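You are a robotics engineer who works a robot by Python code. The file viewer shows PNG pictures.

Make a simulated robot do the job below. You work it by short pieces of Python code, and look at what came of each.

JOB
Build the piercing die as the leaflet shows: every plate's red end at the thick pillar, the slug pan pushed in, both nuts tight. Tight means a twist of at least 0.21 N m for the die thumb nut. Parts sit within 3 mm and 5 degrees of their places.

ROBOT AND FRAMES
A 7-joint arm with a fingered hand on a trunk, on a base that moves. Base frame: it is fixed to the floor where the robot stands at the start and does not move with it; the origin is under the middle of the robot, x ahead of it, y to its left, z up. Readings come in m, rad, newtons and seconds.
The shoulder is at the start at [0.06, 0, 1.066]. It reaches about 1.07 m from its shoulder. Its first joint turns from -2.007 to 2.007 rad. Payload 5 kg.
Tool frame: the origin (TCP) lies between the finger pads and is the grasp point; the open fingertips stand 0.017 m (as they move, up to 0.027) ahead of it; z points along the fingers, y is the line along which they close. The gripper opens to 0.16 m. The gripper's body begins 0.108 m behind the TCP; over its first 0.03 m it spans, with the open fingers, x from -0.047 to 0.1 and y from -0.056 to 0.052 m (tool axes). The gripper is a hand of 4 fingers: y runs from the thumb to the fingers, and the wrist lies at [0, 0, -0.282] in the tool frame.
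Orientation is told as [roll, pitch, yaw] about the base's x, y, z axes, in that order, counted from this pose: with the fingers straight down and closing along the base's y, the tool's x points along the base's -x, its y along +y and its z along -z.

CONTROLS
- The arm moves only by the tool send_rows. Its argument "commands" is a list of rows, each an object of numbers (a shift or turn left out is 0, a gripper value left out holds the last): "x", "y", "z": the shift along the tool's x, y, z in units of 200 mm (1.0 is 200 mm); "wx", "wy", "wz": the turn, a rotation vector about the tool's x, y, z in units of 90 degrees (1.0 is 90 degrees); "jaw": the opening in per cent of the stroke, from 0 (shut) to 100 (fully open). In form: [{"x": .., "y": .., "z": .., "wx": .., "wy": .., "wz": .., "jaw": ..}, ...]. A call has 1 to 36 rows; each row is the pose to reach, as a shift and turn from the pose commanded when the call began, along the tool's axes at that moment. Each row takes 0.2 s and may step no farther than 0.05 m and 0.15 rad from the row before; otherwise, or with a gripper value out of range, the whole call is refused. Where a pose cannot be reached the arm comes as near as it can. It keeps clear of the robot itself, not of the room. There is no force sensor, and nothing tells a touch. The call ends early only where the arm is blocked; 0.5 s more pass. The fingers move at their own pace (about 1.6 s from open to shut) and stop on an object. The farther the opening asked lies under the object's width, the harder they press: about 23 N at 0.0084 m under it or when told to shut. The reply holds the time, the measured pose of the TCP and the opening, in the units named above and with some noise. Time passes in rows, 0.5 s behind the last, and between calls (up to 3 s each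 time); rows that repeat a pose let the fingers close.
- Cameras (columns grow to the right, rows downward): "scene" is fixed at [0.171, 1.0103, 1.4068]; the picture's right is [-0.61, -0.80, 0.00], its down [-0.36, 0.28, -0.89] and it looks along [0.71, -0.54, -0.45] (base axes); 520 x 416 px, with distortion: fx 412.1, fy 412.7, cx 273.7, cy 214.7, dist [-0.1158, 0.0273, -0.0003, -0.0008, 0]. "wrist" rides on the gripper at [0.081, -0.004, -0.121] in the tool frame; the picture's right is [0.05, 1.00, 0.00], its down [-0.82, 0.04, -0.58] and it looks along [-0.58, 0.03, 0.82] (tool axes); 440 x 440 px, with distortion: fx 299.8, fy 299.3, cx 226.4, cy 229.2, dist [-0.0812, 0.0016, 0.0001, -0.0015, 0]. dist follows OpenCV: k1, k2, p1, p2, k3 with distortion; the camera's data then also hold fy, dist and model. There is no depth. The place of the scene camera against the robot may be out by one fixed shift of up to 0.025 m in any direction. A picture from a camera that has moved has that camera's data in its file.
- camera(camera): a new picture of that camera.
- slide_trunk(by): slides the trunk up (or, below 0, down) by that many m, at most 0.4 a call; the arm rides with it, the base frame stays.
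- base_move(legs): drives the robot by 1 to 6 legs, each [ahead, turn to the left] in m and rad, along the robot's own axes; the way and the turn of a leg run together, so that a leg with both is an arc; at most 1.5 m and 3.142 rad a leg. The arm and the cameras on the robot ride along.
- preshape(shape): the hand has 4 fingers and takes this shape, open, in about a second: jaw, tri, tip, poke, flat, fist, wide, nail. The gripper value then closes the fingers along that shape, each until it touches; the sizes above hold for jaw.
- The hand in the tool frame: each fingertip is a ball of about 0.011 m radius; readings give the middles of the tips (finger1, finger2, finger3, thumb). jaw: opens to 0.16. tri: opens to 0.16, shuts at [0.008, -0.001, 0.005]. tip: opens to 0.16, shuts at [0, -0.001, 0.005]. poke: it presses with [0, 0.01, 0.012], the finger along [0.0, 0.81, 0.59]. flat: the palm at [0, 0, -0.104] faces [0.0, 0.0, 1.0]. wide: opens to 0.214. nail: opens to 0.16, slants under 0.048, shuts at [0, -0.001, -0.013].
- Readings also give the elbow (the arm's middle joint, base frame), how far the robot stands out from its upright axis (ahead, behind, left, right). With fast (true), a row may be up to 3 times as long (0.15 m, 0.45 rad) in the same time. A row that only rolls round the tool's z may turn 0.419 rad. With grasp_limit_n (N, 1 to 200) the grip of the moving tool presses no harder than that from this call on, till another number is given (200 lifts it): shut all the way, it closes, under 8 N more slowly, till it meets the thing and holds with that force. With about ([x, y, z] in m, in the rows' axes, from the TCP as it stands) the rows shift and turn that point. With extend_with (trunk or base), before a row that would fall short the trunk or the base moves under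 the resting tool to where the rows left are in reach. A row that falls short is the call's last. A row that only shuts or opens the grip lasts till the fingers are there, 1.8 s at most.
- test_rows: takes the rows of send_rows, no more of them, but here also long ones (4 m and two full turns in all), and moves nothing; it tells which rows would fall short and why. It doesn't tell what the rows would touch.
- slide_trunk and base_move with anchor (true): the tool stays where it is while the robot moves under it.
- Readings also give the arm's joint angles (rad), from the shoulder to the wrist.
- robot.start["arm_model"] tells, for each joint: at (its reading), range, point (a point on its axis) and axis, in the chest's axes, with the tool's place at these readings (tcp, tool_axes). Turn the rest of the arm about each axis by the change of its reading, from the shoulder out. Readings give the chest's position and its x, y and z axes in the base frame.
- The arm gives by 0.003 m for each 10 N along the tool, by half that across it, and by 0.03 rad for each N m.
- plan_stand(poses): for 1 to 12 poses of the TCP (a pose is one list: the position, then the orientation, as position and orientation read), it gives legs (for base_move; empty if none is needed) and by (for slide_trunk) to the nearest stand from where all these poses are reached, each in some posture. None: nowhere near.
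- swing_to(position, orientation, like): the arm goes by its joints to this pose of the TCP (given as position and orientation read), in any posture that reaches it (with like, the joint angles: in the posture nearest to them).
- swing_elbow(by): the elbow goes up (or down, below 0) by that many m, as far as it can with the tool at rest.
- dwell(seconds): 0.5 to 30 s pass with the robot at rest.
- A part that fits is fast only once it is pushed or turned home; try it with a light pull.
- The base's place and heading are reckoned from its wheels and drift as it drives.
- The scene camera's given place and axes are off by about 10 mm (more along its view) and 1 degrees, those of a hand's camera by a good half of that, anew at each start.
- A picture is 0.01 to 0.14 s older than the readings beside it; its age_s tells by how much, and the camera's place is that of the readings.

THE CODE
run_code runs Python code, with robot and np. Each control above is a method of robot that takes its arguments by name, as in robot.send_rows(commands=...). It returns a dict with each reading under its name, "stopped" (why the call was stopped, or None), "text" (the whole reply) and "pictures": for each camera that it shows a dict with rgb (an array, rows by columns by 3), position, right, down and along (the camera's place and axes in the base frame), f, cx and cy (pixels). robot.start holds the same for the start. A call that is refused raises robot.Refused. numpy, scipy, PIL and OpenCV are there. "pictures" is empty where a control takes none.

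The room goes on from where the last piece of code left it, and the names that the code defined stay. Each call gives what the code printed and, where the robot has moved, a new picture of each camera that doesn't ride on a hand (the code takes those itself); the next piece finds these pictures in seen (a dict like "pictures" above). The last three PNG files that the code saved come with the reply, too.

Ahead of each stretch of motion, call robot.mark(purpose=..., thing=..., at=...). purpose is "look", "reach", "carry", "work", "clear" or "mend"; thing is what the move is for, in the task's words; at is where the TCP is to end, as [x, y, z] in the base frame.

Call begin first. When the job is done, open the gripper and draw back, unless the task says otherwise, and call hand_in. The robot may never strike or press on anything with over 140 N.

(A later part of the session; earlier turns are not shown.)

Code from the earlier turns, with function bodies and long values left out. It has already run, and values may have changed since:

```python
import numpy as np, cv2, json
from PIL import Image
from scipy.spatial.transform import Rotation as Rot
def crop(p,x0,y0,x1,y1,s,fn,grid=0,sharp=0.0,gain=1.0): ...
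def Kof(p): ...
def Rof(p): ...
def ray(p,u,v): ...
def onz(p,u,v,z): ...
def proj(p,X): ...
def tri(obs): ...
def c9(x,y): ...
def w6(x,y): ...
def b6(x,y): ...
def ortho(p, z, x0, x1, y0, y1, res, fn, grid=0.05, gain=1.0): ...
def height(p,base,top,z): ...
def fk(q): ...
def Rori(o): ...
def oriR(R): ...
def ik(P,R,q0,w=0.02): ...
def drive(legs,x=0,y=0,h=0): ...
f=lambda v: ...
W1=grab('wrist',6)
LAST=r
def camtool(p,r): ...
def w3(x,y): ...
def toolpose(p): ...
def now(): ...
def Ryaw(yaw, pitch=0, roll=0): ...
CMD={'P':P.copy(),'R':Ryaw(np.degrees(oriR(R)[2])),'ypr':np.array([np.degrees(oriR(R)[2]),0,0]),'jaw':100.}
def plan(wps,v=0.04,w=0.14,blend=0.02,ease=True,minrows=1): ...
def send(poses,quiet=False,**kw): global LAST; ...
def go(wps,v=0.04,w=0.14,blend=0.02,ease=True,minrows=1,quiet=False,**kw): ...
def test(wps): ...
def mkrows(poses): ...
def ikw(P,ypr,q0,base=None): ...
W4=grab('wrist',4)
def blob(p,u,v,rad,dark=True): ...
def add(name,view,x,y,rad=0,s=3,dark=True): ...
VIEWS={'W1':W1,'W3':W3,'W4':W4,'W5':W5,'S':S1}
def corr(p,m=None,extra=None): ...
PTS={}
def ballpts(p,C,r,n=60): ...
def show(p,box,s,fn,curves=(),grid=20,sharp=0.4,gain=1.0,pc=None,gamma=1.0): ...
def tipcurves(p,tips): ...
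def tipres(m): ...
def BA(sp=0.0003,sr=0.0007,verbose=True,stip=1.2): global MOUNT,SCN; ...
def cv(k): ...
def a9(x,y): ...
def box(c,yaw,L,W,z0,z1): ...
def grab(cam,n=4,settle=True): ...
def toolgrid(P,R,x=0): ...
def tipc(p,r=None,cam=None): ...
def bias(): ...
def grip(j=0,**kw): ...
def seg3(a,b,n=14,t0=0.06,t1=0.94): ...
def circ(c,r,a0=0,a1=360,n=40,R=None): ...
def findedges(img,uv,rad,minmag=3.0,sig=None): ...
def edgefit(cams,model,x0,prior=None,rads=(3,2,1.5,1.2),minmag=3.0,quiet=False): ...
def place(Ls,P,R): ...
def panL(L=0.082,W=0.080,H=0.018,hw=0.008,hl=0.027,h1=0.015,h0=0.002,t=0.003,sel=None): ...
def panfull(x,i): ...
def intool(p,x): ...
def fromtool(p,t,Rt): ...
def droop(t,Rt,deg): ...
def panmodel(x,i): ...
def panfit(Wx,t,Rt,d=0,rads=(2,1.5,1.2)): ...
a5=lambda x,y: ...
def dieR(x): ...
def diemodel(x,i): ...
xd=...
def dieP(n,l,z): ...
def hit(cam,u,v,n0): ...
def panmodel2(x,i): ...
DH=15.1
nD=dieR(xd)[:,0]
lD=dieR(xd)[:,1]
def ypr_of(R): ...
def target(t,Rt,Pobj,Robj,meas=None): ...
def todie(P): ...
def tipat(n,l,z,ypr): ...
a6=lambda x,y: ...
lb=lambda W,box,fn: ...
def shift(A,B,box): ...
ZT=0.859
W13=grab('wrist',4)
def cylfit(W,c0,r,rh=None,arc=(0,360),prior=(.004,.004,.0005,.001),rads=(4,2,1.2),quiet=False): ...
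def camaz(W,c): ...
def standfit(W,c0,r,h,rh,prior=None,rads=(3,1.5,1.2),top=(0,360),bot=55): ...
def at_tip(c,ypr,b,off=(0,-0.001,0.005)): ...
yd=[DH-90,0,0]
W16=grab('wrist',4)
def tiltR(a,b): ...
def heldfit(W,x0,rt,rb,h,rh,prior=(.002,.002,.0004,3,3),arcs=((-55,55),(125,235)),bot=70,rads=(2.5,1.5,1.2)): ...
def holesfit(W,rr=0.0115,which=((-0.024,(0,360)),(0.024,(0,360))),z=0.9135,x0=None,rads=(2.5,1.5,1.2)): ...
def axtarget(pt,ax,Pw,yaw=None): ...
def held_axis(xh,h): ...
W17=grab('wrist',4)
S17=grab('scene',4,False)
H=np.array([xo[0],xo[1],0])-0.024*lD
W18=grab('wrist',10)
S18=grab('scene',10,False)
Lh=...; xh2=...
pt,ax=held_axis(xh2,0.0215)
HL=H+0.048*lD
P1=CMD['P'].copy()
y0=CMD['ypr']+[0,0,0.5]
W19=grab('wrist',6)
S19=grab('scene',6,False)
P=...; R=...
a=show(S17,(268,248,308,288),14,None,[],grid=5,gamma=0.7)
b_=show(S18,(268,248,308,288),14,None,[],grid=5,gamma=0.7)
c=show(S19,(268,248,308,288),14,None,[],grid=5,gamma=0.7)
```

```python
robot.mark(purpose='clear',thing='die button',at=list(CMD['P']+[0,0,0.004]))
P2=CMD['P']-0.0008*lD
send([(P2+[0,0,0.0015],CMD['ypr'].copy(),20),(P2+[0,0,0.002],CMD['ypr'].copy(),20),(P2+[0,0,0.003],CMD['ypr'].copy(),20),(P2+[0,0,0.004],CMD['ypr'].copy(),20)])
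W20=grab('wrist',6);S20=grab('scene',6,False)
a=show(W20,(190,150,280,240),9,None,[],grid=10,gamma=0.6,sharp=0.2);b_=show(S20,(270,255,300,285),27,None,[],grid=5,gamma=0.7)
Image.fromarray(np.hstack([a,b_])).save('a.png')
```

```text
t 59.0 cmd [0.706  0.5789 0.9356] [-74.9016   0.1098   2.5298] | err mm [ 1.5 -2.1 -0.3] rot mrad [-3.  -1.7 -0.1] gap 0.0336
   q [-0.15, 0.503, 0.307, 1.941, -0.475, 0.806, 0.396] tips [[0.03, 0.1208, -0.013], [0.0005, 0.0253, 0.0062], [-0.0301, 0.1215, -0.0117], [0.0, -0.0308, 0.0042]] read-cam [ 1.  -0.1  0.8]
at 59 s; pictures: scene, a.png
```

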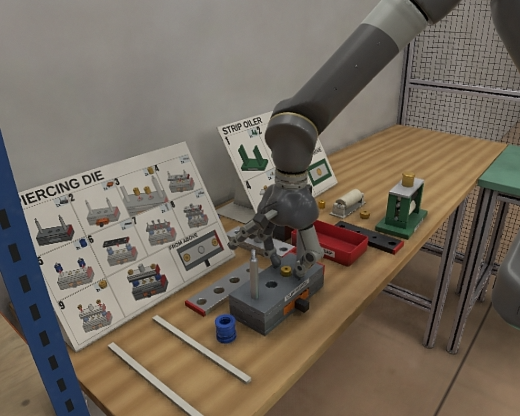

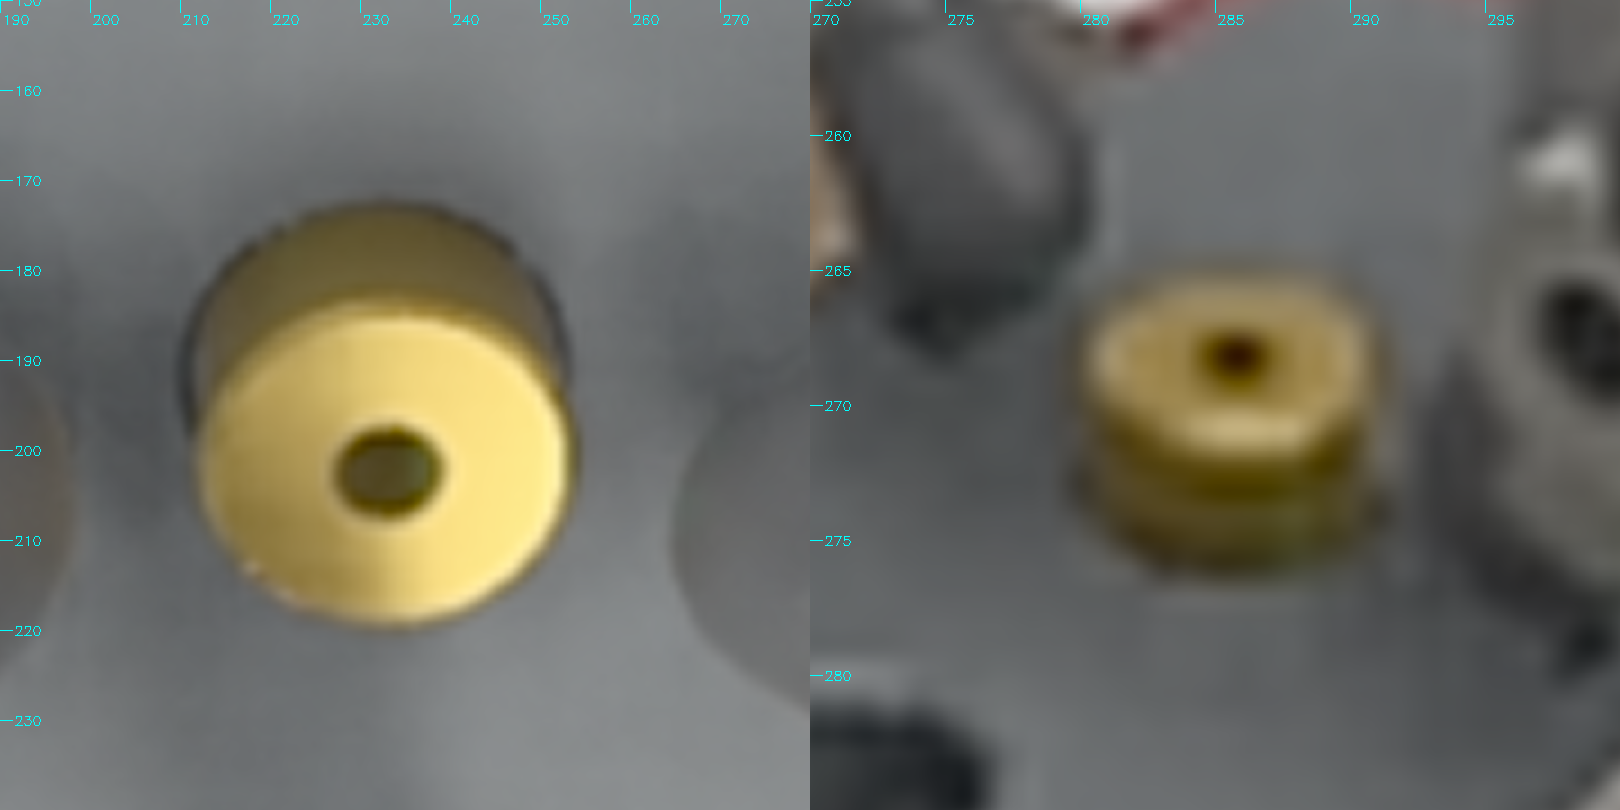

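```python
def tool_hit(W,u,v,x):
    P,R=toolpose(W);c=corr(W);o=R.T@(c['position']-P);d=R.T@ray(c,u,v);return (o+d*(x-o[0])/d[0])[1:]
for nm,W,dip,pip,tip,x in(('th open',W1,(121,607),(92,773),(-0.0925,0.004),0.0155),('th33',W13,(435,616),(168,755),(-0.031,0.004),0.0155),('th22',W16,(487,619),(216,746),(-0.023,0.003),0.0155),
   ('f open',W4,(1270,677),(1335,853),(0.0905,0.006),0.0135),('f33',W13,(1006,637),(1203,812),(0.029,0.006),0.0135),('f22',W16,(950,631),(1149,800),(0.021,0.006),0.0135)):
    for xx in(x-0.002,x,x+0.002):
        a=tool_hit(W,dip[0]/3,dip[1]/3,xx);b=tool_hit(W,pip[0]/3,pip[1]/3,xx);print(nm,round(xx,4),a,b,round(np.linalg.norm(a-tip),4),round(np.linalg.norm(a-b),4))
# map of the clutter in die coordinates
def dd(v,x,y,z,s=3): return np.round(todie(onz(cv(v),x/s,y/s,z)),4)
print('bin rim',[dd('W1',*p,0.894) for p in((567,25),(826,30),(797,449),(582,446))],[dd('W3',*p,0.894) for p in((420,198),(866,204))],[dd('W16',*p,0.894) for p in((507,962),(994,970),(940,1122),(522,1116))])
for z in(0.890,0.898): print('  z',z,dd('W1',826,30,z),dd('W16',507,962,z),dd('W1',567,25,z),dd('W3',420,198,z))
print('bin foot',dd('W16',530,884,ZT),dd('W16',965,893,ZT))
print('black',[dd('W3',*p,0.871) for p in((294,240),(742,259),(734,388),(315,372))])
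print('oiler base top',[dd('W3',*p,0.873) for p in((333,451),(535,443),(571,740))],dd('W4',927,692,0.873))
print('oiler cap',[todie(PTS[k]) for k in('cap1','cap2','cap3','cap4')])
print('oiler upright',dd('W3',375,497,0.873),dd('W3',499,494,0.873))
print('cradle',[dd('W3',*p,0.862) for p in((749,458),(851,461),(730,695))],todie(PTS['crad1']),'roller',dd('W3',800,510,0.89),dd('W4',503,308,0.89),dd('W4',820,271,0.89))
print('holder',[dd('W1',*p,0.907) for p in((569,492),(775,499),(769,572),(571,565))],'punches',todie(PTS['punchL']),todie(PTS['punchR']))
print('top plate',[dd('W1',*p,0.879) for p in((843,365),(964,366),(910,690),(815,689))],todie(PTS['shank']))
print('stripper',[dd('W16',*p,0.869) for p in((993,571),(1177,582),(1230,97),(1168,317),(1108,508))],[np.round(todie(onz(cv('S'),*b6(*p),0.869)),4) for p in((60,632),(180,705),(156,636))])
print('leaf',todie(PTS['leaf1BR']),todie(PTS['leaf2BL']),todie(PTS['leaf2TL']),todie(PTS['leafBR']),dd('W1',929,815,ZT))
for k in('but2','nut1','nut2','bh1','bh2','bh3','bh4','th_red','th_far','pillarR','pillarL'):print(k,todie(PTS[k]))
print('spring2',dd('W1',846,797,0.899),'spring1',np.round(todie(onz(cv('S'),*b6(298,752),0.899)),4))
print('strips',[np.round(todie(onz(cv('S'),x/3,y/3,0.862)),4) for x,y in((465,953),(745,1140))])
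print('leaf1 top',[np.round(todie(onz(cv('S'),x/3,y/3,z)),4) for x,y,z in((556,425,1.12),(556,425,1.135),(226,1052,0.864))])
```

```text
th open 0.0135 [-0.0843 -0.0188] [-0.069  -0.0543] 0.0242 0.0386
th open 0.0155 [-0.082  -0.0221] [-0.0671 -0.0565] 0.0281 0.0375
th open 0.0175 [-0.0796 -0.0253] [-0.0652 -0.0586] 0.032 0.0363
th33 0.0135 [-0.0388 -0.0175] [-0.0619 -0.0505] 0.0228 0.0403
th33 0.0155 [-0.0378 -0.0208] [-0.0603 -0.0528] 0.0257 0.0391
th33 0.0175 [-0.0368 -0.0241] [-0.0586 -0.0551] 0.0286 0.0379
th22 0.0135 [-0.0313 -0.0176] [-0.0571 -0.0485] 0.0222 0.0402
th22 0.0155 [-0.0305 -0.0209] [-0.0556 -0.0508] 0.0251 0.039
th22 0.0175 [-0.0298 -0.0242] [-0.0541 -0.0532] 0.028 0.0378
f open 0.0115 [ 0.085  -0.0193] [ 0.0729 -0.0565] 0.0259 0.0391
f open 0.0135 [ 0.0824 -0.0225] [ 0.0706 -0.0586] 0.0296 0.038
f open 0.0155 [ 0.0797 -0.0256] [ 0.0683 -0.0606] 0.0334 0.0368
f33 0.0115 [ 0.0458 -0.012 ] [ 0.0592 -0.0501] 0.0246 0.0404
f33 0.0135 [ 0.0443 -0.0154] [ 0.0573 -0.0523] 0.0263 0.0392
f33 0.0155 [ 0.0427 -0.0187] [ 0.0554 -0.0546] 0.0283 0.038
f22 0.0115 [ 0.0373 -0.0111] [ 0.0531 -0.0483] 0.0236 0.0403
f22 0.0135 [ 0.036  -0.0145] [ 0.0513 -0.0506] 0.0254 0.0392
f22 0.0155 [ 0.0347 -0.0179] [ 0.0496 -0.0528] 0.0275 0.038
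bin rim [array([-0.0503, -0.296 ,  0.894 ]), array([-0.0525, -0.1964,  0.894 ]), array([ 0.1177, -0.1909,  0.894 ]), array([ 0.1203, -0.2935,  0.894 ])] [array([-0.0524, -0.2974,  0.894 ]), array([ 0.1195, -0.2937,  0.894 ])] [array([-0.053 , -0.2034,  0.894 ]), array([ 0.1174, -0.1989,  0.894 ]), array([ 0.1221, -0.3015,  0.894 ]), array([-0.0536, -0.3058,  0.894 ])]
  z 0.89 [-0.0527 -0.1959  0.89  ] [-0.054  -0.2086  0.89  ] [-0.0504 -0.2964  0.89  ] [-0.0535 -0.2978  0.89  ]
  z 0.898 [-0.0523 -0.1969  0.898 ] [-0.052  -0.1982  0.898 ] [-0.0501 -0.2955  0.898 ] [-0.0513 -0.2969  0.898 ]
bin foot [-0.0498 -0.2017  0.859 ] [ 0.1153 -0.1978  0.859 ]
black [array([-0.1146, -0.3166,  0.871 ]), array([ 0.0745, -0.3198,  0.871 ]), array([ 0.0746, -0.3745,  0.871 ]), array([-0.1152, -0.3729,  0.871 ])]
oiler base top [array([-0.1125, -0.4097,  0.873 ]), array([-0.0161, -0.403 ,  0.873 ]), array([-0.0052, -0.5786,  0.873 ])] [-0.0984 -0.5852  0.873 ]
oiler cap [array([-0.0917, -0.4262,  0.9734]), array([-0.0366, -0.4233,  0.9728]), array([-0.0266, -0.5602,  0.9738]), array([-0.0811, -0.5643,  0.9735])]
oiler upright [-0.0957 -0.4326  0.873 ] [-0.0348 -0.4291  0.873 ]
cradle [array([ 0.0845, -0.4105,  0.862 ]), array([ 0.1337, -0.4097,  0.862 ]), array([ 0.0846, -0.5505,  0.862 ])] [ 0.1318 -0.5487  0.8612] roller [ 0.1078 -0.4241  0.89  ] [ 0.1085 -0.421   0.89  ] [ 0.1075 -0.5374  0.89  ]
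holder [array([ 0.1386, -0.2989,  0.907 ]), array([ 0.1382, -0.2005,  0.907 ]), array([ 0.1775, -0.1999,  0.907 ]), array([ 0.1776, -0.2991,  0.907 ])] punches [ 0.1592 -0.225   0.9177] [ 0.1592 -0.2753  0.9169]
top plate [array([ 0.0808, -0.1714,  0.879 ]), array([ 0.0782, -0.1138,  0.879 ]), array([ 0.2661, -0.1064,  0.879 ]), array([ 0.2678, -0.1625,  0.879 ])] [ 0.1697 -0.1391  0.9169]
stripper [array([ 0.0869, -0.0567,  0.869 ]), array([ 0.1416, -0.0565,  0.869 ]), array([0.1134, 0.0625, 0.869 ]), array([0.1139, 0.0146, 0.869 ]), array([ 0.114 , -0.0357,  0.869 ])] [array([0.1413, 0.1305, 0.869 ]), array([0.0809, 0.1312, 0.869 ]), array([0.1141, 0.1113, 0.869 ])]
leaf [ 0.1894 -0.0681  0.8642] [ 0.2217 -0.2141  0.8713] [ 0.3706 -0.209   1.1249] [ 0.2372 -0.6326  0.8639] [ 0.3836 -0.0672  0.859 ]
but2 [ 0.1782 -0.4385  0.8805]
nut1 [ 0.0422 -0.4588  0.8762]
nut2 [ 0.1585 -0.3413  0.8759]
bh1 [-0.094  -0.3448  0.8706]
bh2 [-0.0445 -0.3457  0.8714]
bh3 [ 0.0036 -0.3462  0.8717]
bh4 [ 0.0536 -0.3467  0.8713]
th_red [ 0.0971 -0.1416  0.8798]
th_far [ 0.2447 -0.1361  0.8805]
pillarR [-0.0001 -0.0729  1.016 ]
pillarL [-0.0004  0.0744  1.0161]
spring2 [ 0.3336 -0.1375  0.899 ] spring1 [0.0081 0.1476 0.899 ]
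strips [array([0.1527, 0.199 , 0.862 ]), array([-0.0933,  0.1996,  0.862 ])]
leaf1 top [array([ 0.34  , -0.0726,  1.12  ]), array([ 0.2976, -0.0386,  1.135 ]), array([0.1878, 0.3499, 0.864 ])]
at 59 s; pictures: none, as the robot has not moved
```

```python
FT=np.array([0.011,0.021,0.029,0.045,0.065,0.0905])
FD=np.array([[0.029,-0.009],[0.0373,-0.011],[0.046,-0.012],[0.059,-0.014],[0.072,-0.017],[0.085,-0.019]]);FP=np.array([[0.048,-0.046],[0.053,-0.048],[0.059,-0.050],[0.066,-0.053],[0.072,-0.056],[0.073,-0.0565]])
TD=np.array([[-0.023,-0.016],[-0.032,-0.016],[-0.0395,-0.016],[-0.053,-0.017],[-0.069,-0.017],[-0.086,-0.017]]);TP=np.array([[-0.053,-0.045],[-0.058,-0.047],[-0.063,-0.049],[-0.069,-0.052],[-0.073,-0.054],[-0.070,-0.053]])
def chain(pts,rads,name,step=0.005):
    out=[]
    for a,b,ra,rb in zip(pts[:-1],pts[1:],rads[:-1],rads[1:]):
        a=np.array(a,float);b=np.array(b,float);n=max(2,int(np.linalg.norm(b-a)/step)+1)
        out+=[(a+(b-a)*t,ra+(rb-ra)*t,name) for t in np.linspace(0,1,n)]
    return out
def handmodel(gap,shape='tip',holding=False):
    def fin(x,ty):
        I=lambda A:[np.interp(ty,FT,A[:,0]),np.interp(ty,FT,A[:,1])]
        return [[x,0.037,-0.108],[x]+I(FP),[x]+I(FD),[x,ty,0.006]]
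    ty=gap/2+0.011;I=lambda A:[np.interp(ty,FT,A[:,0]),np.interp(ty,FT,A[:,1])]
    S=chain(fin(0,ty),[.013,.0125,.0115,.011],'f2')+chain([[0,-0.036,-0.108],[0]+I(TP),[0]+I(TD),[0,-ty-0.002,0.004]],[.015,.015,.013,.013],'thumb')
    for x,nm in((0.03,'f1'),(-0.03,'f3')):
        if shape=='jaw' or (shape=='tri' and nm=='f1'): S+=chain(fin(x,ty),[.013,.0125,.0115,.011],nm)
        else:
            S+=chain([[x,0.037,-0.108],[x,0.081,-0.062],[x,0.109,-0.032],[x,0.125,-0.015]],[.013,.0125,.0115,.011],nm)
            if holding: S+=chain(fin(x,0.094),[.013,.0125,.0115,.011],nm+'c')
    for x in(-0.028,0,0.028):
        for y in(-0.034,0,0.032):
            for z in(-0.125,-0.15): S.append((np.array([x,y,z]),0.022,'palm'))
    S+=[(np.array([0.085,-0.004,-0.126]),0.022,'cam'),(np.array([0.055,-0.004,-0.13]),0.01,'cam')]
    S+=chain([[0,0,-0.17],[0,0,-0.22],[0,0,-0.30]],[.036,.045,.06],'wrist',0.02)
    return np.array([s[0] for s in S]),np.array([s[1] for s in S]),[s[2] for s in S]
def BX(n0,n1,l0,l1,z1,z0=0.85,yaw=0): return ('b',np.array([(n0+n1)/2,(l0+l1)/2,(z0+z1)/2]),np.array([n1-n0,l1-l0,z1-z0])/2,Rot.from_euler('z',yaw,degrees=True).as_matrix())
def CY(n,l,r,z1,z0=0.85): return ('c',np.array([n,l,(z0+z1)/2]),r,(z1-z0)/2)
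def LEAF(n0,l0,l1,yaw):
    R=Rot.from_euler('z',yaw,degrees=True).as_matrix()@Rot.from_euler('y',30,degrees=True).as_matrix()
    return ('b',np.array([n0,(l0+l1)/2,0.862])+R@[0.003,0,0.15],np.array([0.003,(l1-l0)/2,0.15]),R)
OB={'die':BX(-0.045,0.045,-0.099,0.099,0.9135),'handle':BX(-0.073,-0.045,-0.008,0.008,0.884),'pilR':CY(0,-0.0735,0.009,1.016),'pilL':CY(0,0.0735,0.008,1.016),
'bin':BX(-0.052,0.119,-0.297,-0.197,0.898),'black':BX(-0.115,0.0745,-0.3735,-0.318,0.871),'oilbase':BX(-0.106,-0.01,-0.582,-0.406,0.873,yaw=4),'oiler':BX(-0.092,-0.028,-0.563,-0.425,0.974,yaw=4),'cup':CY(-0.06,-0.494,0.017,1.005),
'cradle':BX(0.088,0.129,-0.548,-0.412,0.91),'cradbase':BX(0.0845,0.134,-0.551,-0.409,0.863),'holder':BX(0.1385,0.1775,-0.299,-0.2,0.907),'punchL':CY(0.159,-0.225,0.009,0.917),'punchR':CY(0.159,-0.275,0.009,0.917),
'top':BX(0.079,0.267,-0.167,-0.111,0.879,yaw=2.1),'shank':CY(0.171,-0.139,0.015,0.917),'strip':BX(0.087,0.1416,-0.0565,0.131,0.869),
'leaf1':LEAF(0.187,-0.068,0.35,0),'leaf2':LEAF(0.226,-0.633,-0.212,2),'leaf1back':BX(0.33,0.385,-0.068,0.35,1.0),'leaf2back':BX(0.365,0.42,-0.63,-0.209,1.0),
'but2':CY(0.178,-0.4385,0.011,0.881),'nut1':CY(0.042,-0.459,0.015,0.876),'nut2':CY(0.1585,-0.341,0.015,0.876),'spring2':CY(0.3336,-0.1375,0.017,0.899),'spring1':CY(0.008,0.1476,0.017,0.899),
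'wall':BX(0.44,0.6,-1,1,2.5),'bench':BX(-0.14,0.44,-1.1,0.37,0.859,0.8)}
def sdf(o,X):
    if o[0]=='b':
        q=np.abs((X-o[1])@o[3])-o[2]
    else:
        d=X-o[1];q=np.stack([np.hypot(d[:,0],d[:,1])-o[2],np.abs(d[:,2])-o[3]],1)
    return np.linalg.norm(np.maximum(q,0),axis=1)+np.minimum(q.max(1),0)
def clear(poses,shape='tip',holding=False,gap=None,skip=(),load=None,top=5,ret=False):
    best={};Rd=dieR(xd);c=dieP(0,0,0)
    for k,(P,ypr,j) in enumerate(poses):
        X,r,nm=handmodel(gap if gap is not None else j*0.0016,shape,holding)
        if load is not None: X=np.vstack([X,load[0]]);r=np.r_[r,load[1]];nm=nm+['load']*len(load[1])
        X=(P+X@Ryaw(*ypr).T-c)@Rd
        for n,o in OB.items():
            if n in skip: continue
            d=sdf(o,X)-r;i=d.argmin()
            if n not in best or d[i]<best[n][0]: best[n]=(d[i],nm[i],k)
    out=sorted(best.items(),key=lambda a:a[1][0])[:top]
    if ret: return out
    print('clear:',[(n,round(float(v[0])*1000),v[1],v[2]) for n,v in out],'rows',len(poses))
B2=PTS['but2'];y2=[DH-180,0,0]
for yy in(-170,-180,-190): clear([(np.r_[B2[:2],0.883],[DH+yy,0,0],21)],holding=True,skip=('but2','bench'))
wps=[(dieP(0,-0.024,1.055),[DH-90],22),(dieP(0.05,-0.22,1.06),[DH-140],22),(np.r_[B2[:2],1.0]-0.01*nD,y2,22),(np.r_[B2[:2],0.914],y2,22)]
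clear(plan(wps,0.01,0.05,0.03),skip=('die',));test(wps)
```

```text
clear: [('leaf2', 1, 'f1c', 0), ('cradle', 22, 'f3c', 0), ('cradbase', 23, 'f3c', 0), ('nut2', 37, 'thumb', 0), ('holder', 67, 'thumb', 0)] rows 1
clear: [('cradle', 8, 'f3c', 0), ('cradbase', 9, 'f3c', 0), ('leaf2', 15, 'f1c', 0), ('nut2', 39, 'thumb', 0), ('holder', 66, 'thumb', 0)] rows 1
clear: [('cradle', -11, 'f3', 0), ('cradbase', 3, 'f3c', 0), ('leaf2', 21, 'cam', 0), ('nut2', 42, 'thumb', 0), ('holder', 68, 'thumb', 0)] rows 1
clear: [('cradle', 20, 'f3', 65), ('but2', 21, 'f2', 65), ('pilR', 24, 'thumb', 17), ('pilL', 29, 'cam', 0), ('leaf2', 35, 'cam', 65)] rows 66
every row is in reach
fingertips at the last pose, as now bent (base frame): [[1.048, 0.114, 0.926], [0.995, 0.198, 0.908], [0.991, 0.098, 0.926], [0.98, 0.253, 0.91]]
at 59 s; pictures: scene
```

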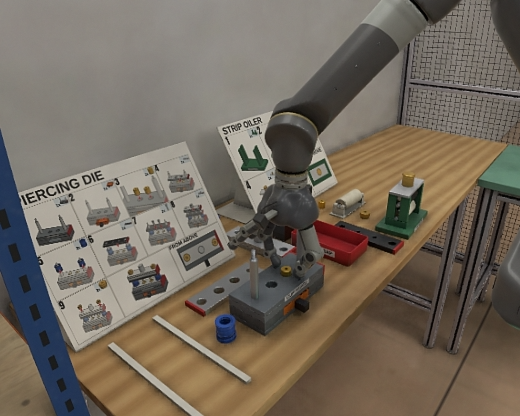

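```python
y2=[DH-178,0,0]
robot.mark(purpose='reach',thing='die button',at=[B2[0],B2[1],0.883])
wps=[(dieP(0,-0.024,1.06),[DH-90],22),(dieP(0.05,-0.22,1.06),[DH-140],22),(np.r_[B2[:2],1.0]-0.008*nD,y2,22),(np.r_[B2[:2],0.914],y2,22)]
clear(plan(wps,0.01,0.05,0.03),skip=('die',))
go(wps,v=0.04,blend=0.03)
W21=grab('wrist',4);VIEWS['W21']=W21
x,Ls=standfit(W21,np.r_[B2[:2],0.881],0.0102,0.0225,0.0032,rads=(4,2,1.2))
show(W21,(0,0,440,440),3,'a.png',Ls+tipc(W21))
```

```text
clear: [('but2', 21, 'f2', 66), ('cradle', 23, 'f3', 66), ('pilR', 27, 'thumb', 17), ('pilL', 29, 'cam', 0), ('leaf2', 35, 'cam', 66)] rows 67
t 63.5 cmd [0.9867 0.224  0.914 ] [-162.9    0.     0. ] | err mm [-1.4 -3.6  0.6] rot mrad [-0.2  4.4 -4.1] gap 0.0333
   q [0.291, 0.934, -0.051, 1.171, -0.291, 1.223, 0.843] tips [[0.0297, 0.125, -0.0155], [-0.0005, 0.0276, 0.0056], [-0.0294, 0.1245, -0.0156], [-0.0002, -0.0286, 0.0039]] read-cam [ 3.5 -0.6  1.1]
fit [0.9861 0.2239 0.881  0.0103 0.0228 0.0031] sd [0.0001 0.0001 0.0003 0.     0.0003 0.    ]
  med res px [(40, 0.01), (16, 0.0), (14, -0.01)]
at 64 s; pictures: scene, a.png
```

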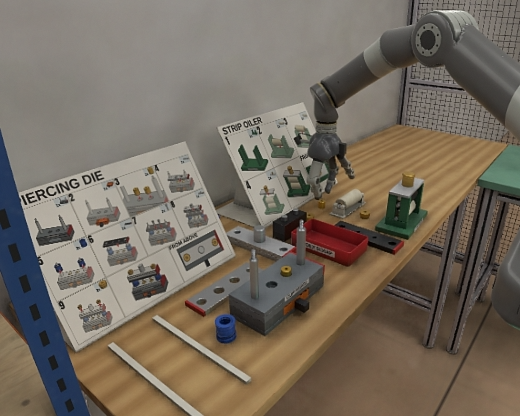

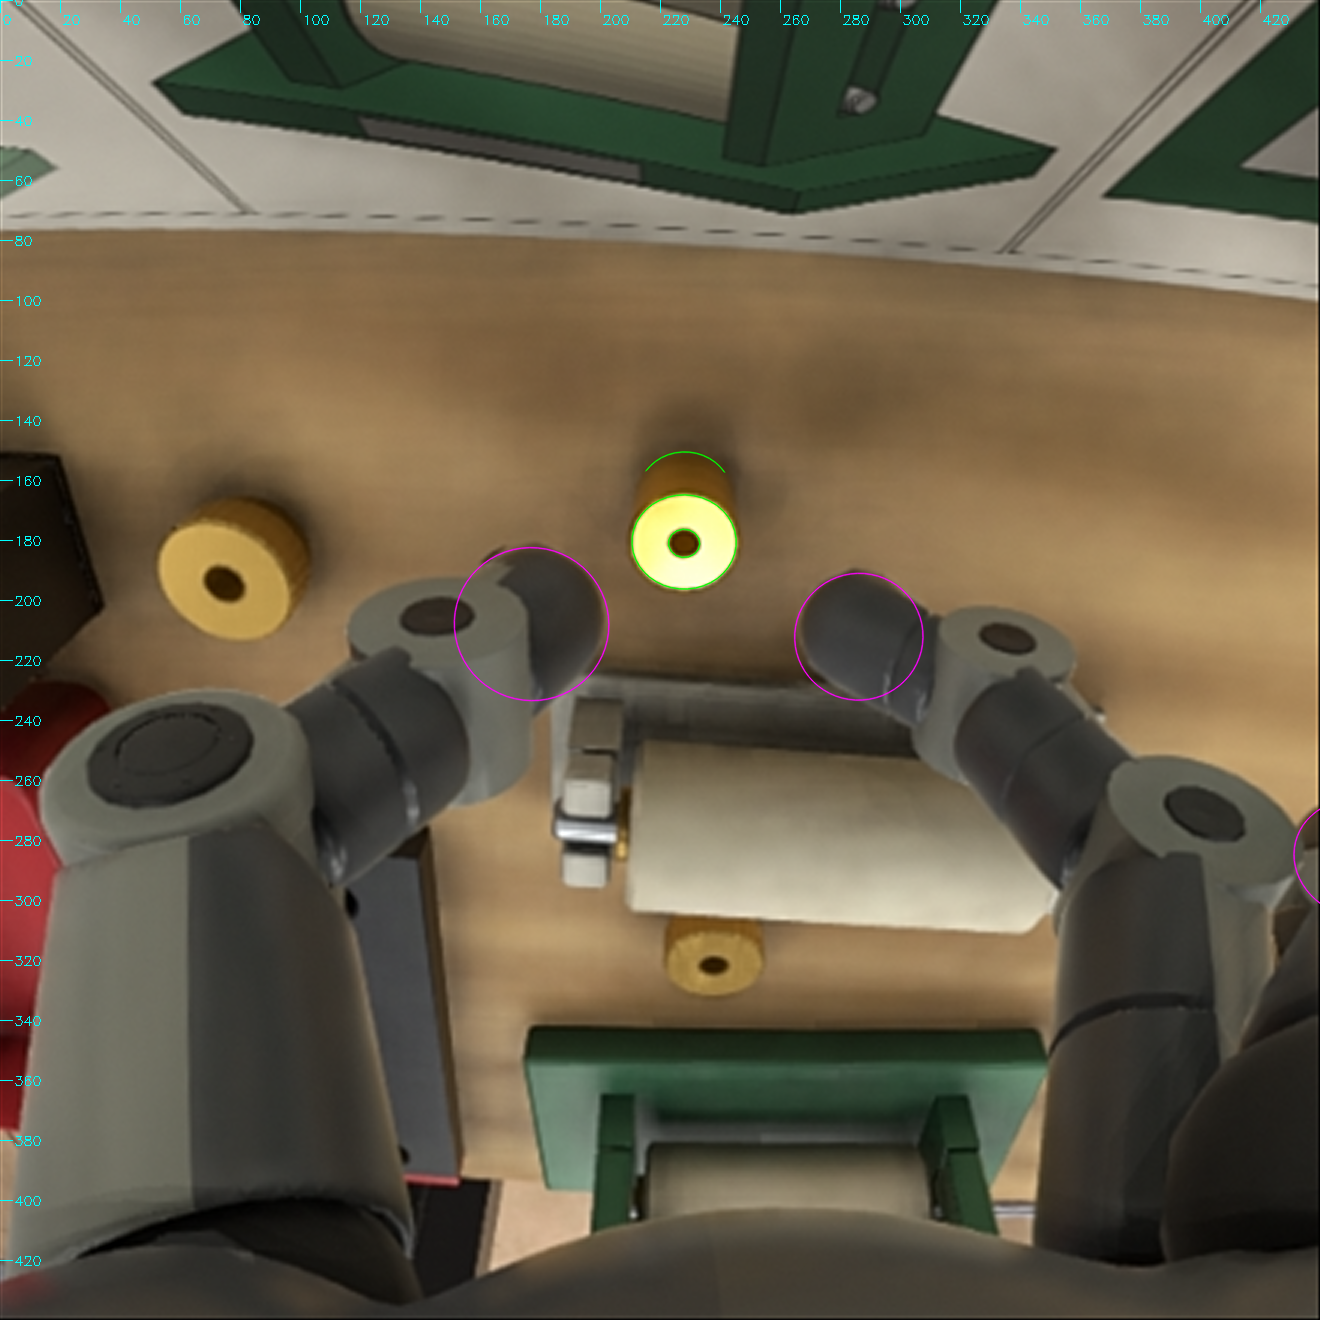

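```python
b=bias()
go([(at_tip([x[0],x[1],0.878],y2,b),y2,22)],v=0.009)
Wg=grab('wrist',3)
x2,Ls=standfit(Wg,x[:3],*x[3:6]);Pm,Rm=toolpose(Wg);e=Rm.T@(x2[:3]-Pm);print('button top in tool',e)
d=Rm@np.array([e[0],e[1]+0.001,0])
assert np.linalg.norm(d)<0.003
d=d if np.linalg.norm(d)>0.0008 else 0*d
Pg=CMD['P']+d
send([(Pg,CMD['ypr'].copy(),22 if np.any(d) else 0)]+[(Pg,CMD['ypr'].copy(),0)]*3)
Wg2=grab('wrist',3)
a=show(Wg,(170,160,300,260),6,None,Ls,grid=10);b_=show(Wg2,(170,160,300,260),6,None,[],grid=10)
Image.fromarray(np.hstack([a,b_])).save('a.png')
OB.pop('but2');OB['butR']=CY(0,-0.024,0.011,0.9255)
yd=[DH-90,0,1.8]
wps=[(CMD['P']+[0,0,0.04],None,0),(CMD['P']+[0,0,0.13]-0.02*nD,y2,0),(dieP(0.05,-0.22,1.065),[DH-140],0),(dieP(0,0.024,1.065),yd,0),(dieP(0,0.024,0.962),yd,0)]
clear(plan(wps,0.01,0.05,0.03),holding=True,gap=0.02,skip=('bench',),load=(np.array([[0,0,0.012]]),[0.013]))
```

```text
t 65.4 cmd [0.9878 0.2265 0.8824] [-162.9    0.     0. ] | err mm [ 2.1 -0.5 -1.2] rot mrad [-0.3  3.3 -3.6] gap 0.0333
   q [0.286, 0.984, -0.049, 1.164, -0.271, 1.168, 0.866] tips [[0.0297, 0.125, -0.0155], [-0.0005, 0.0276, 0.0056], [-0.0294, 0.1245, -0.0156], [-0.0002, -0.0286, 0.0039]] read-cam [ 0.5 -2.8  1. ]
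fit [0.987  0.2241 0.881  0.0096 0.023  0.0037] sd [0.0002 0.0001 0.0003 0.0001 0.0007 0.0001]
  med res px [(20, 0.04), (5, -0.01), (1, -0.01)]
button top in tool [-0.0033  0.0009  0.0002]
Traceback (most recent call last):
  File "code48", line 7, in <module>
    assert np.linalg.norm(d)<0.003
           ^^^^^^^^^^^^^^^^^^^^^^^
AssertionError
at 65 s; pictures: scene
```

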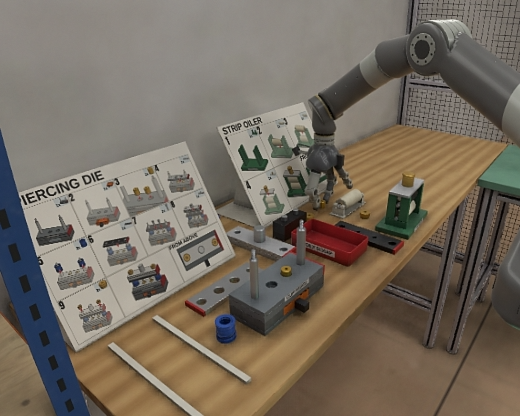

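```python
def coarse(W,Ls,R=9,dirs=None):
    """best pixel shift of the model's edges"""
    c=corr(W);g=cv2.GaussianBlur(W['rgb'].astype(np.float32),(0,0),0.8)
    gx=np.stack([cv2.Sobel(g[...,k],5,1,0) for k in range(3)],-1);gy=np.stack([cv2.Sobel(g[...,k],5,0,1) for k in range(3)],-1)
    U=[];N=[]
    for L in Ls:
        uv=proj(c,L);t=np.gradient(uv,axis=0);t/=np.linalg.norm(t,axis=1)[:,None];U.append(uv);N.append(np.stack([-t[:,1],t[:,0]],1))
    U=np.vstack(U);N=np.vstack(N);best=(-1,0,0)
    for du in np.arange(-R,R+.1,0.5):
        for dv in np.arange(-R,R+.1,0.5):
            i=np.clip(np.round(U[:,1]+dv).astype(int),0,g.shape[0]-1);j=np.clip(np.round(U[:,0]+du).astype(int),0,g.shape[1]-1)
            s=np.sqrt(np.linalg.norm(gx[i,j]*N[:,:1]+gy[i,j]*N[:,1:],axis=1)).mean()
            if s>best[0]: best=(s,du,dv)
    return np.array(best[1:])
def recentre(W,c0,Ls,R=9):
    d=coarse(W,Ls,R);c=corr(W);uv=proj(c,c0)[0]+d;return onz(c,*uv,c0[2])
c0=recentre(Wg,x[:3],[circ(x[:3],0.0103),circ(x[:3],0.0032,n=16)])
x2,Ls=standfit(Wg,c0,*x[3:6],rads=(1.5,1.2));Pm,Rm=toolpose(Wg);e=Rm.T@(x2[:3]-Pm);print('button top in tool',e)
show(Wg,(170,160,300,260),8,'a.png',Ls+tipc(Wg),grid=10)
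```

```text
fit [0.9889 0.2253 0.881  0.0102 0.022  0.0032] sd [0.0002 0.0001 0.0003 0.     0.0002 0.    ]
  med res px [(40, 0.01), (16, -0.02), (14, 0.01)]
button top in tool [-0.0012  0.0003  0.0002]
at 65 s; pictures: a.png
```

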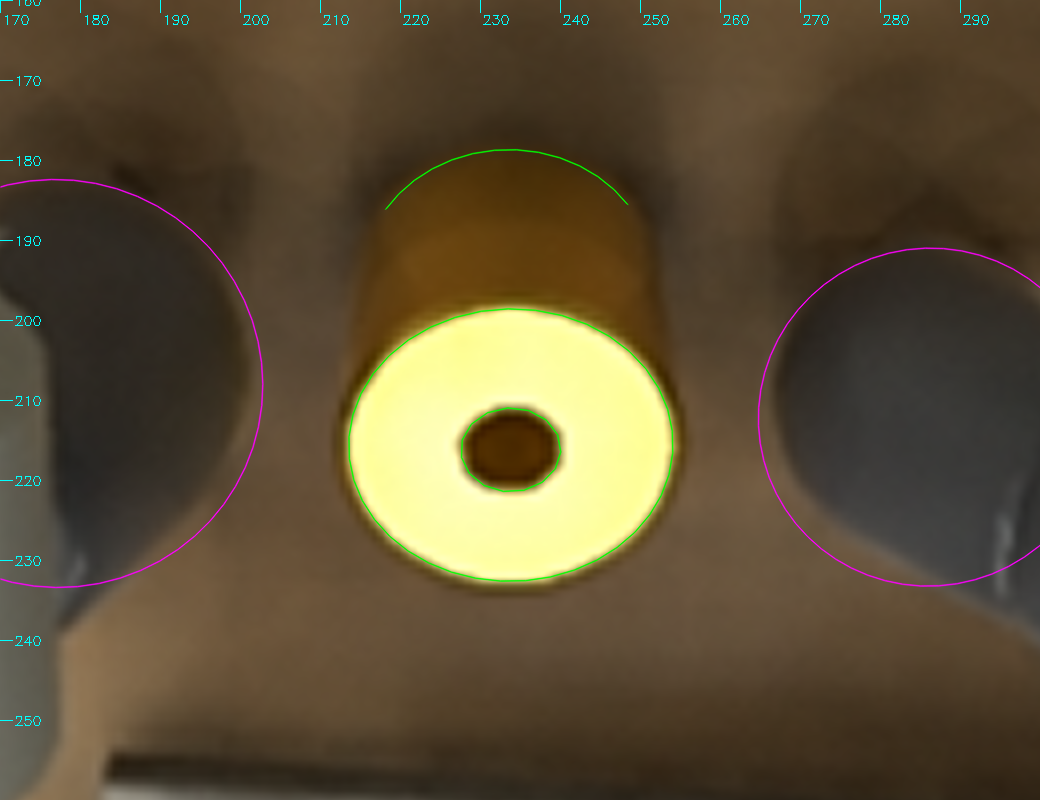

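```python
Pg=CMD['P']+Rm@np.array([-0.0015,0.0005,-0.0022])
send([(Pg,CMD['ypr'].copy(),22)]+[(Pg,CMD['ypr'].copy(),0)]*3)
Wg2=grab('wrist',3)
show(Wg2,(170,160,300,260),6,'a.png',[],grid=10)
OB.pop('but2');OB['butR']=CY(0,-0.024,0.011,0.9255)
yd=[DH-90,0,1.5]
wps=[(CMD['P']+[0,0,0.04],None,0),(CMD['P']+[0,0,0.13]-0.02*nD,y2,0),(dieP(0.05,-0.22,1.065),[DH-140],0),(dieP(0,0.024,1.07),yd,0),(dieP(0,0.024,0.962),yd,0)]
clear(plan(wps,0.01,0.05,0.03),holding=True,gap=0.02,skip=('bench',),load=(np.array([[0,0,0.012]]),[0.013]))
assert 0.012<LAST['finger_gap']<0.024
robot.mark(purpose='carry',thing='die button',at=list(dieP(0,0.024,0.934)))
go(wps,v=0.038,blend=0.03)
W22=grab('wrist',4);S22=grab('scene',4,False)
show(W22,(100,0,380,280),4,'b.png',[circ(dieP(0,0.024,0.9135),0.0116),circ(dieP(0,-0.024,0.9255),0.0102)])
```

```text
t 67.5 cmd [0.9865 0.2256 0.8846] [-162.9    0.     0. ] | err mm [ 0.6 -1.  -1.6] rot mrad [ 0.1  4.2 -2.4] gap 0.0185
   q [0.288, 0.977, -0.049, 1.175, -0.271, 1.166, 0.866] tips [[0.0295, 0.1021, 0.001], [-0.0001, 0.018, 0.0057], [-0.0294, 0.1002, 0.0013], [-0.0006, -0.02, 0.0033]] read-cam [ 2.5 -1.7  0.5]
clear: [('cradle', 11, 'f3c', 0), ('leaf2', 16, 'f1c', 0), ('cradbase', 17, 'f3c', 0), ('die', 24, 'load', 72), ('pilR', 28, 'load', 52)] rows 73
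t 71.9 cmd [0.6942 0.6241 0.962 ] [-74.9   0.    1.5] | err mm [-2.4 -3.2 -1.9] rot mrad [ 5.2  4.2 -2.8] gap 0.0181
   q [-0.195, 0.51, 0.354, 1.857, -0.494, 0.927, 0.424] tips [[0.0295, 0.0961, 0.0047], [-0.0001, 0.018, 0.0057], [-0.0297, 0.0949, 0.0048], [-0.0006, -0.02, 0.0033]] read-cam [2.9 0.3 1. ]
at 72 s; pictures: scene, a.png, b.png
```

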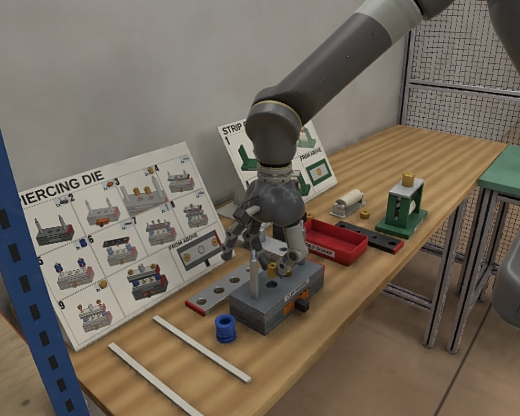

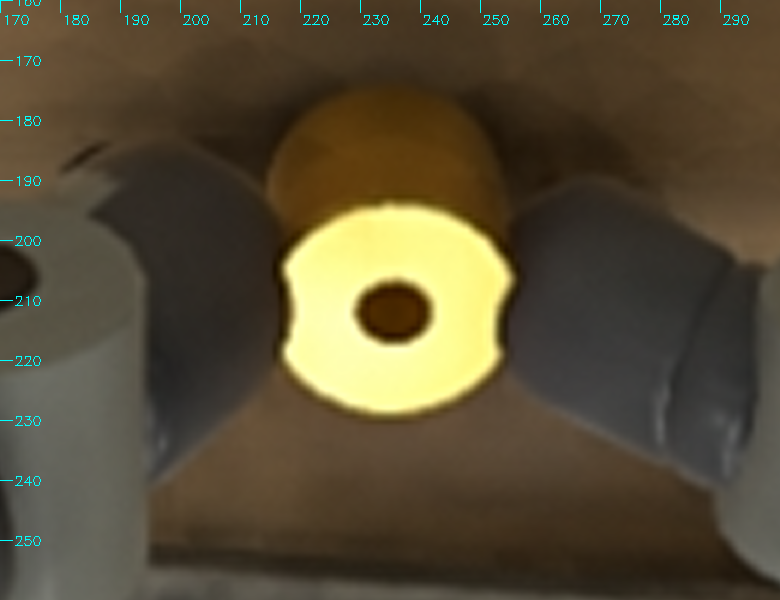

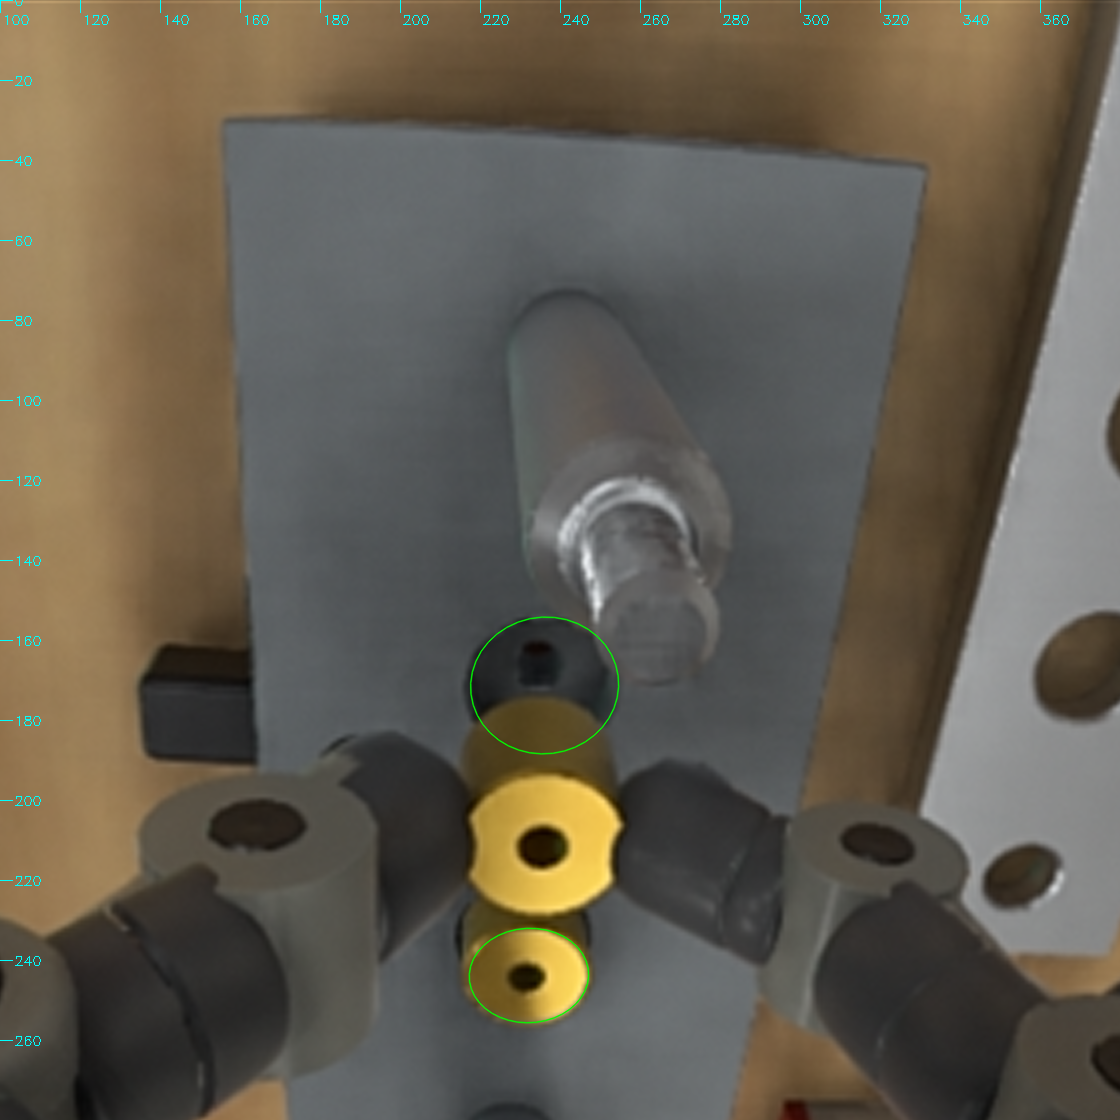

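```python
def shiftcam(c,e):
    """e: world shift (die axes) and small turn about the camera"""
    Rd=dieR(xd);Re=Rot.from_rotvec(Rd@e[3:6]).as_matrix();q=dict(c)
    q.update(position=c['position']+Rd@e[:3],right=Re@c['right'],down=Re@c['down'],along=Re@c['along']);return q
def undo(Ls,c,e):
    # move the model so that projecting with c equals projecting with shiftcam(c,e)
    Rd=dieR(xd);Re=Rot.from_rotvec(Rd@e[3:6]).as_matrix();o=c['position']
    return [(L-o-Rd@e[:3])@Re+o for L in Ls]
def D(Ls): return place(Ls,dieP(0,0,0),dieR(xd))
def sil(c,n,l,r,z0,z1,N=10):
    o=todie(c['position']);d=np.array([n,l])-o[:2];Dd=np.linalg.norm(d);d/=Dd;p=np.array([-d[1],d[0]]);out=[]
    for s in(1,-1):
        q=np.array([n,l])-d*r*r/Dd+s*p*r*np.sqrt(max(1-r*r/Dd/Dd,0));out.append(seg3([*q,z0],[*q,z1],N))
    return out
ZD=0.9135
c16,c22=corr(W16),corr(W22)
def jm(x,i):
    d,le,re,pl,pr,rl,rr,zt,rs=x[:9];e=x[9+6*i:15+6*i];c=(c16,c22)[i];cs=shiftcam(c,e)
    if i==0:
        Ls=[seg3([-d,-0.04,ZD],[-d,0.0,ZD]),seg3([-d,0.02,ZD],[-d,0.055,ZD]),seg3([d,-0.04,ZD],[d,0.055,ZD]),circ([0,0.024,ZD],0.0116),circ([0,-0.024,ZD],0.0116,-10,190,24),seg3([-0.028,re,ZD],[-0.014,re,ZD],6),seg3([0.014,re,ZD],[0.042,re,ZD],8)]+sil(cs,0,pr,rr,0.93,0.99)+sil(cs,0,pr,rs,1.003,1.013,6)+[circ([0,pr,zt],rs-0.0003,210,330,10)]
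    else:
        Ls=[seg3([-d,0.04,ZD],[-d,0.097,ZD]),seg3([-d,-0.06,ZD],[-d,-0.04,ZD],6),seg3([d,0.005,ZD],[d,0.097,ZD]),seg3([-d,le,ZD],[d,le,ZD]),circ([0,0.024,ZD],0.0116,60,195,20),circ([0,-0.024,ZD+0.012],0.0032,n=14),circ([0,-0.024,ZD+0.012],0.0103,190,350,14)]+sil(cs,0,pl,rl,0.925,0.985)+[circ([0,pl,zt],rs-0.0003,-160,20,14),circ([0,pl,ZD],rl,20,160,12)]
    return undo(D(Ls),c,e)
x0=np.r_[0.045,0.098,-0.099,0.074,-0.074,0.0075,0.009,1.016,0.004,0,0,0,0,0,0,0.001,0,0,0,0,0]
a=show(W16,(140,0,340,400),3.3,None,jm(x0,0));b_=show(W22,(140,0,340,400),3.3,None,jm(x0,1))
Image.fromarray(np.hstack([a,b_])).save('a.png')
xj=edgefit([c16,c22],jm,x0,prior=np.r_[[0.002]*5,0.001,0.001,0.002,0.0005,[0.0015]*3,[0.004]*3,[0.0015]*3,[0.004]*3],rads=(5,3,2,1.5,1.2))
a=show(W16,(140,0,340,400),3.3,None,jm(xj,0));b_=show(W22,(140,0,340,400),3.3,None,jm(xj,1))
Image.fromarray(np.hstack([a,b_])).save('b.png')
```

```text
fit [ 0.0442  0.0988 -0.0997  0.0734 -0.0742  0.008   0.0094  1.0154  0.004  -0.001  -0.0005 -0.0012  0.0003 -0.0016  0.002   0.     -0.0001 -0.0008 -0.0011
 -0.0013  0.0038] sd [0.0001 0.0002 0.0003 0.0002 0.001  0.0001 0.0001 0.0007 0.0001 0.0003 0.0005 0.0004 0.0032 0.0012 0.0011 0.0002 0.0003 0.0003 0.0019 0.0011 0.0009]
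  med res px [(14, -0.1), (14, -0.1), (14, -0.34), (38, 0.21), (23, 0.48), (6, 0.1), (8, -0.05), (10, -0.24), (10, -0.26), (6, -0.02), (6, 0.29), (10, 0.02), (14, 0.08), (1, 0.13), (14, 0.06), (14, 0.01), (20, -0.14), (14, 0.17), (14, -0.11), (10, 0.04), (10, 0.07), (12, -0.13), (12, 0.07)]
at 72 s; pictures: a.png, b.png
```

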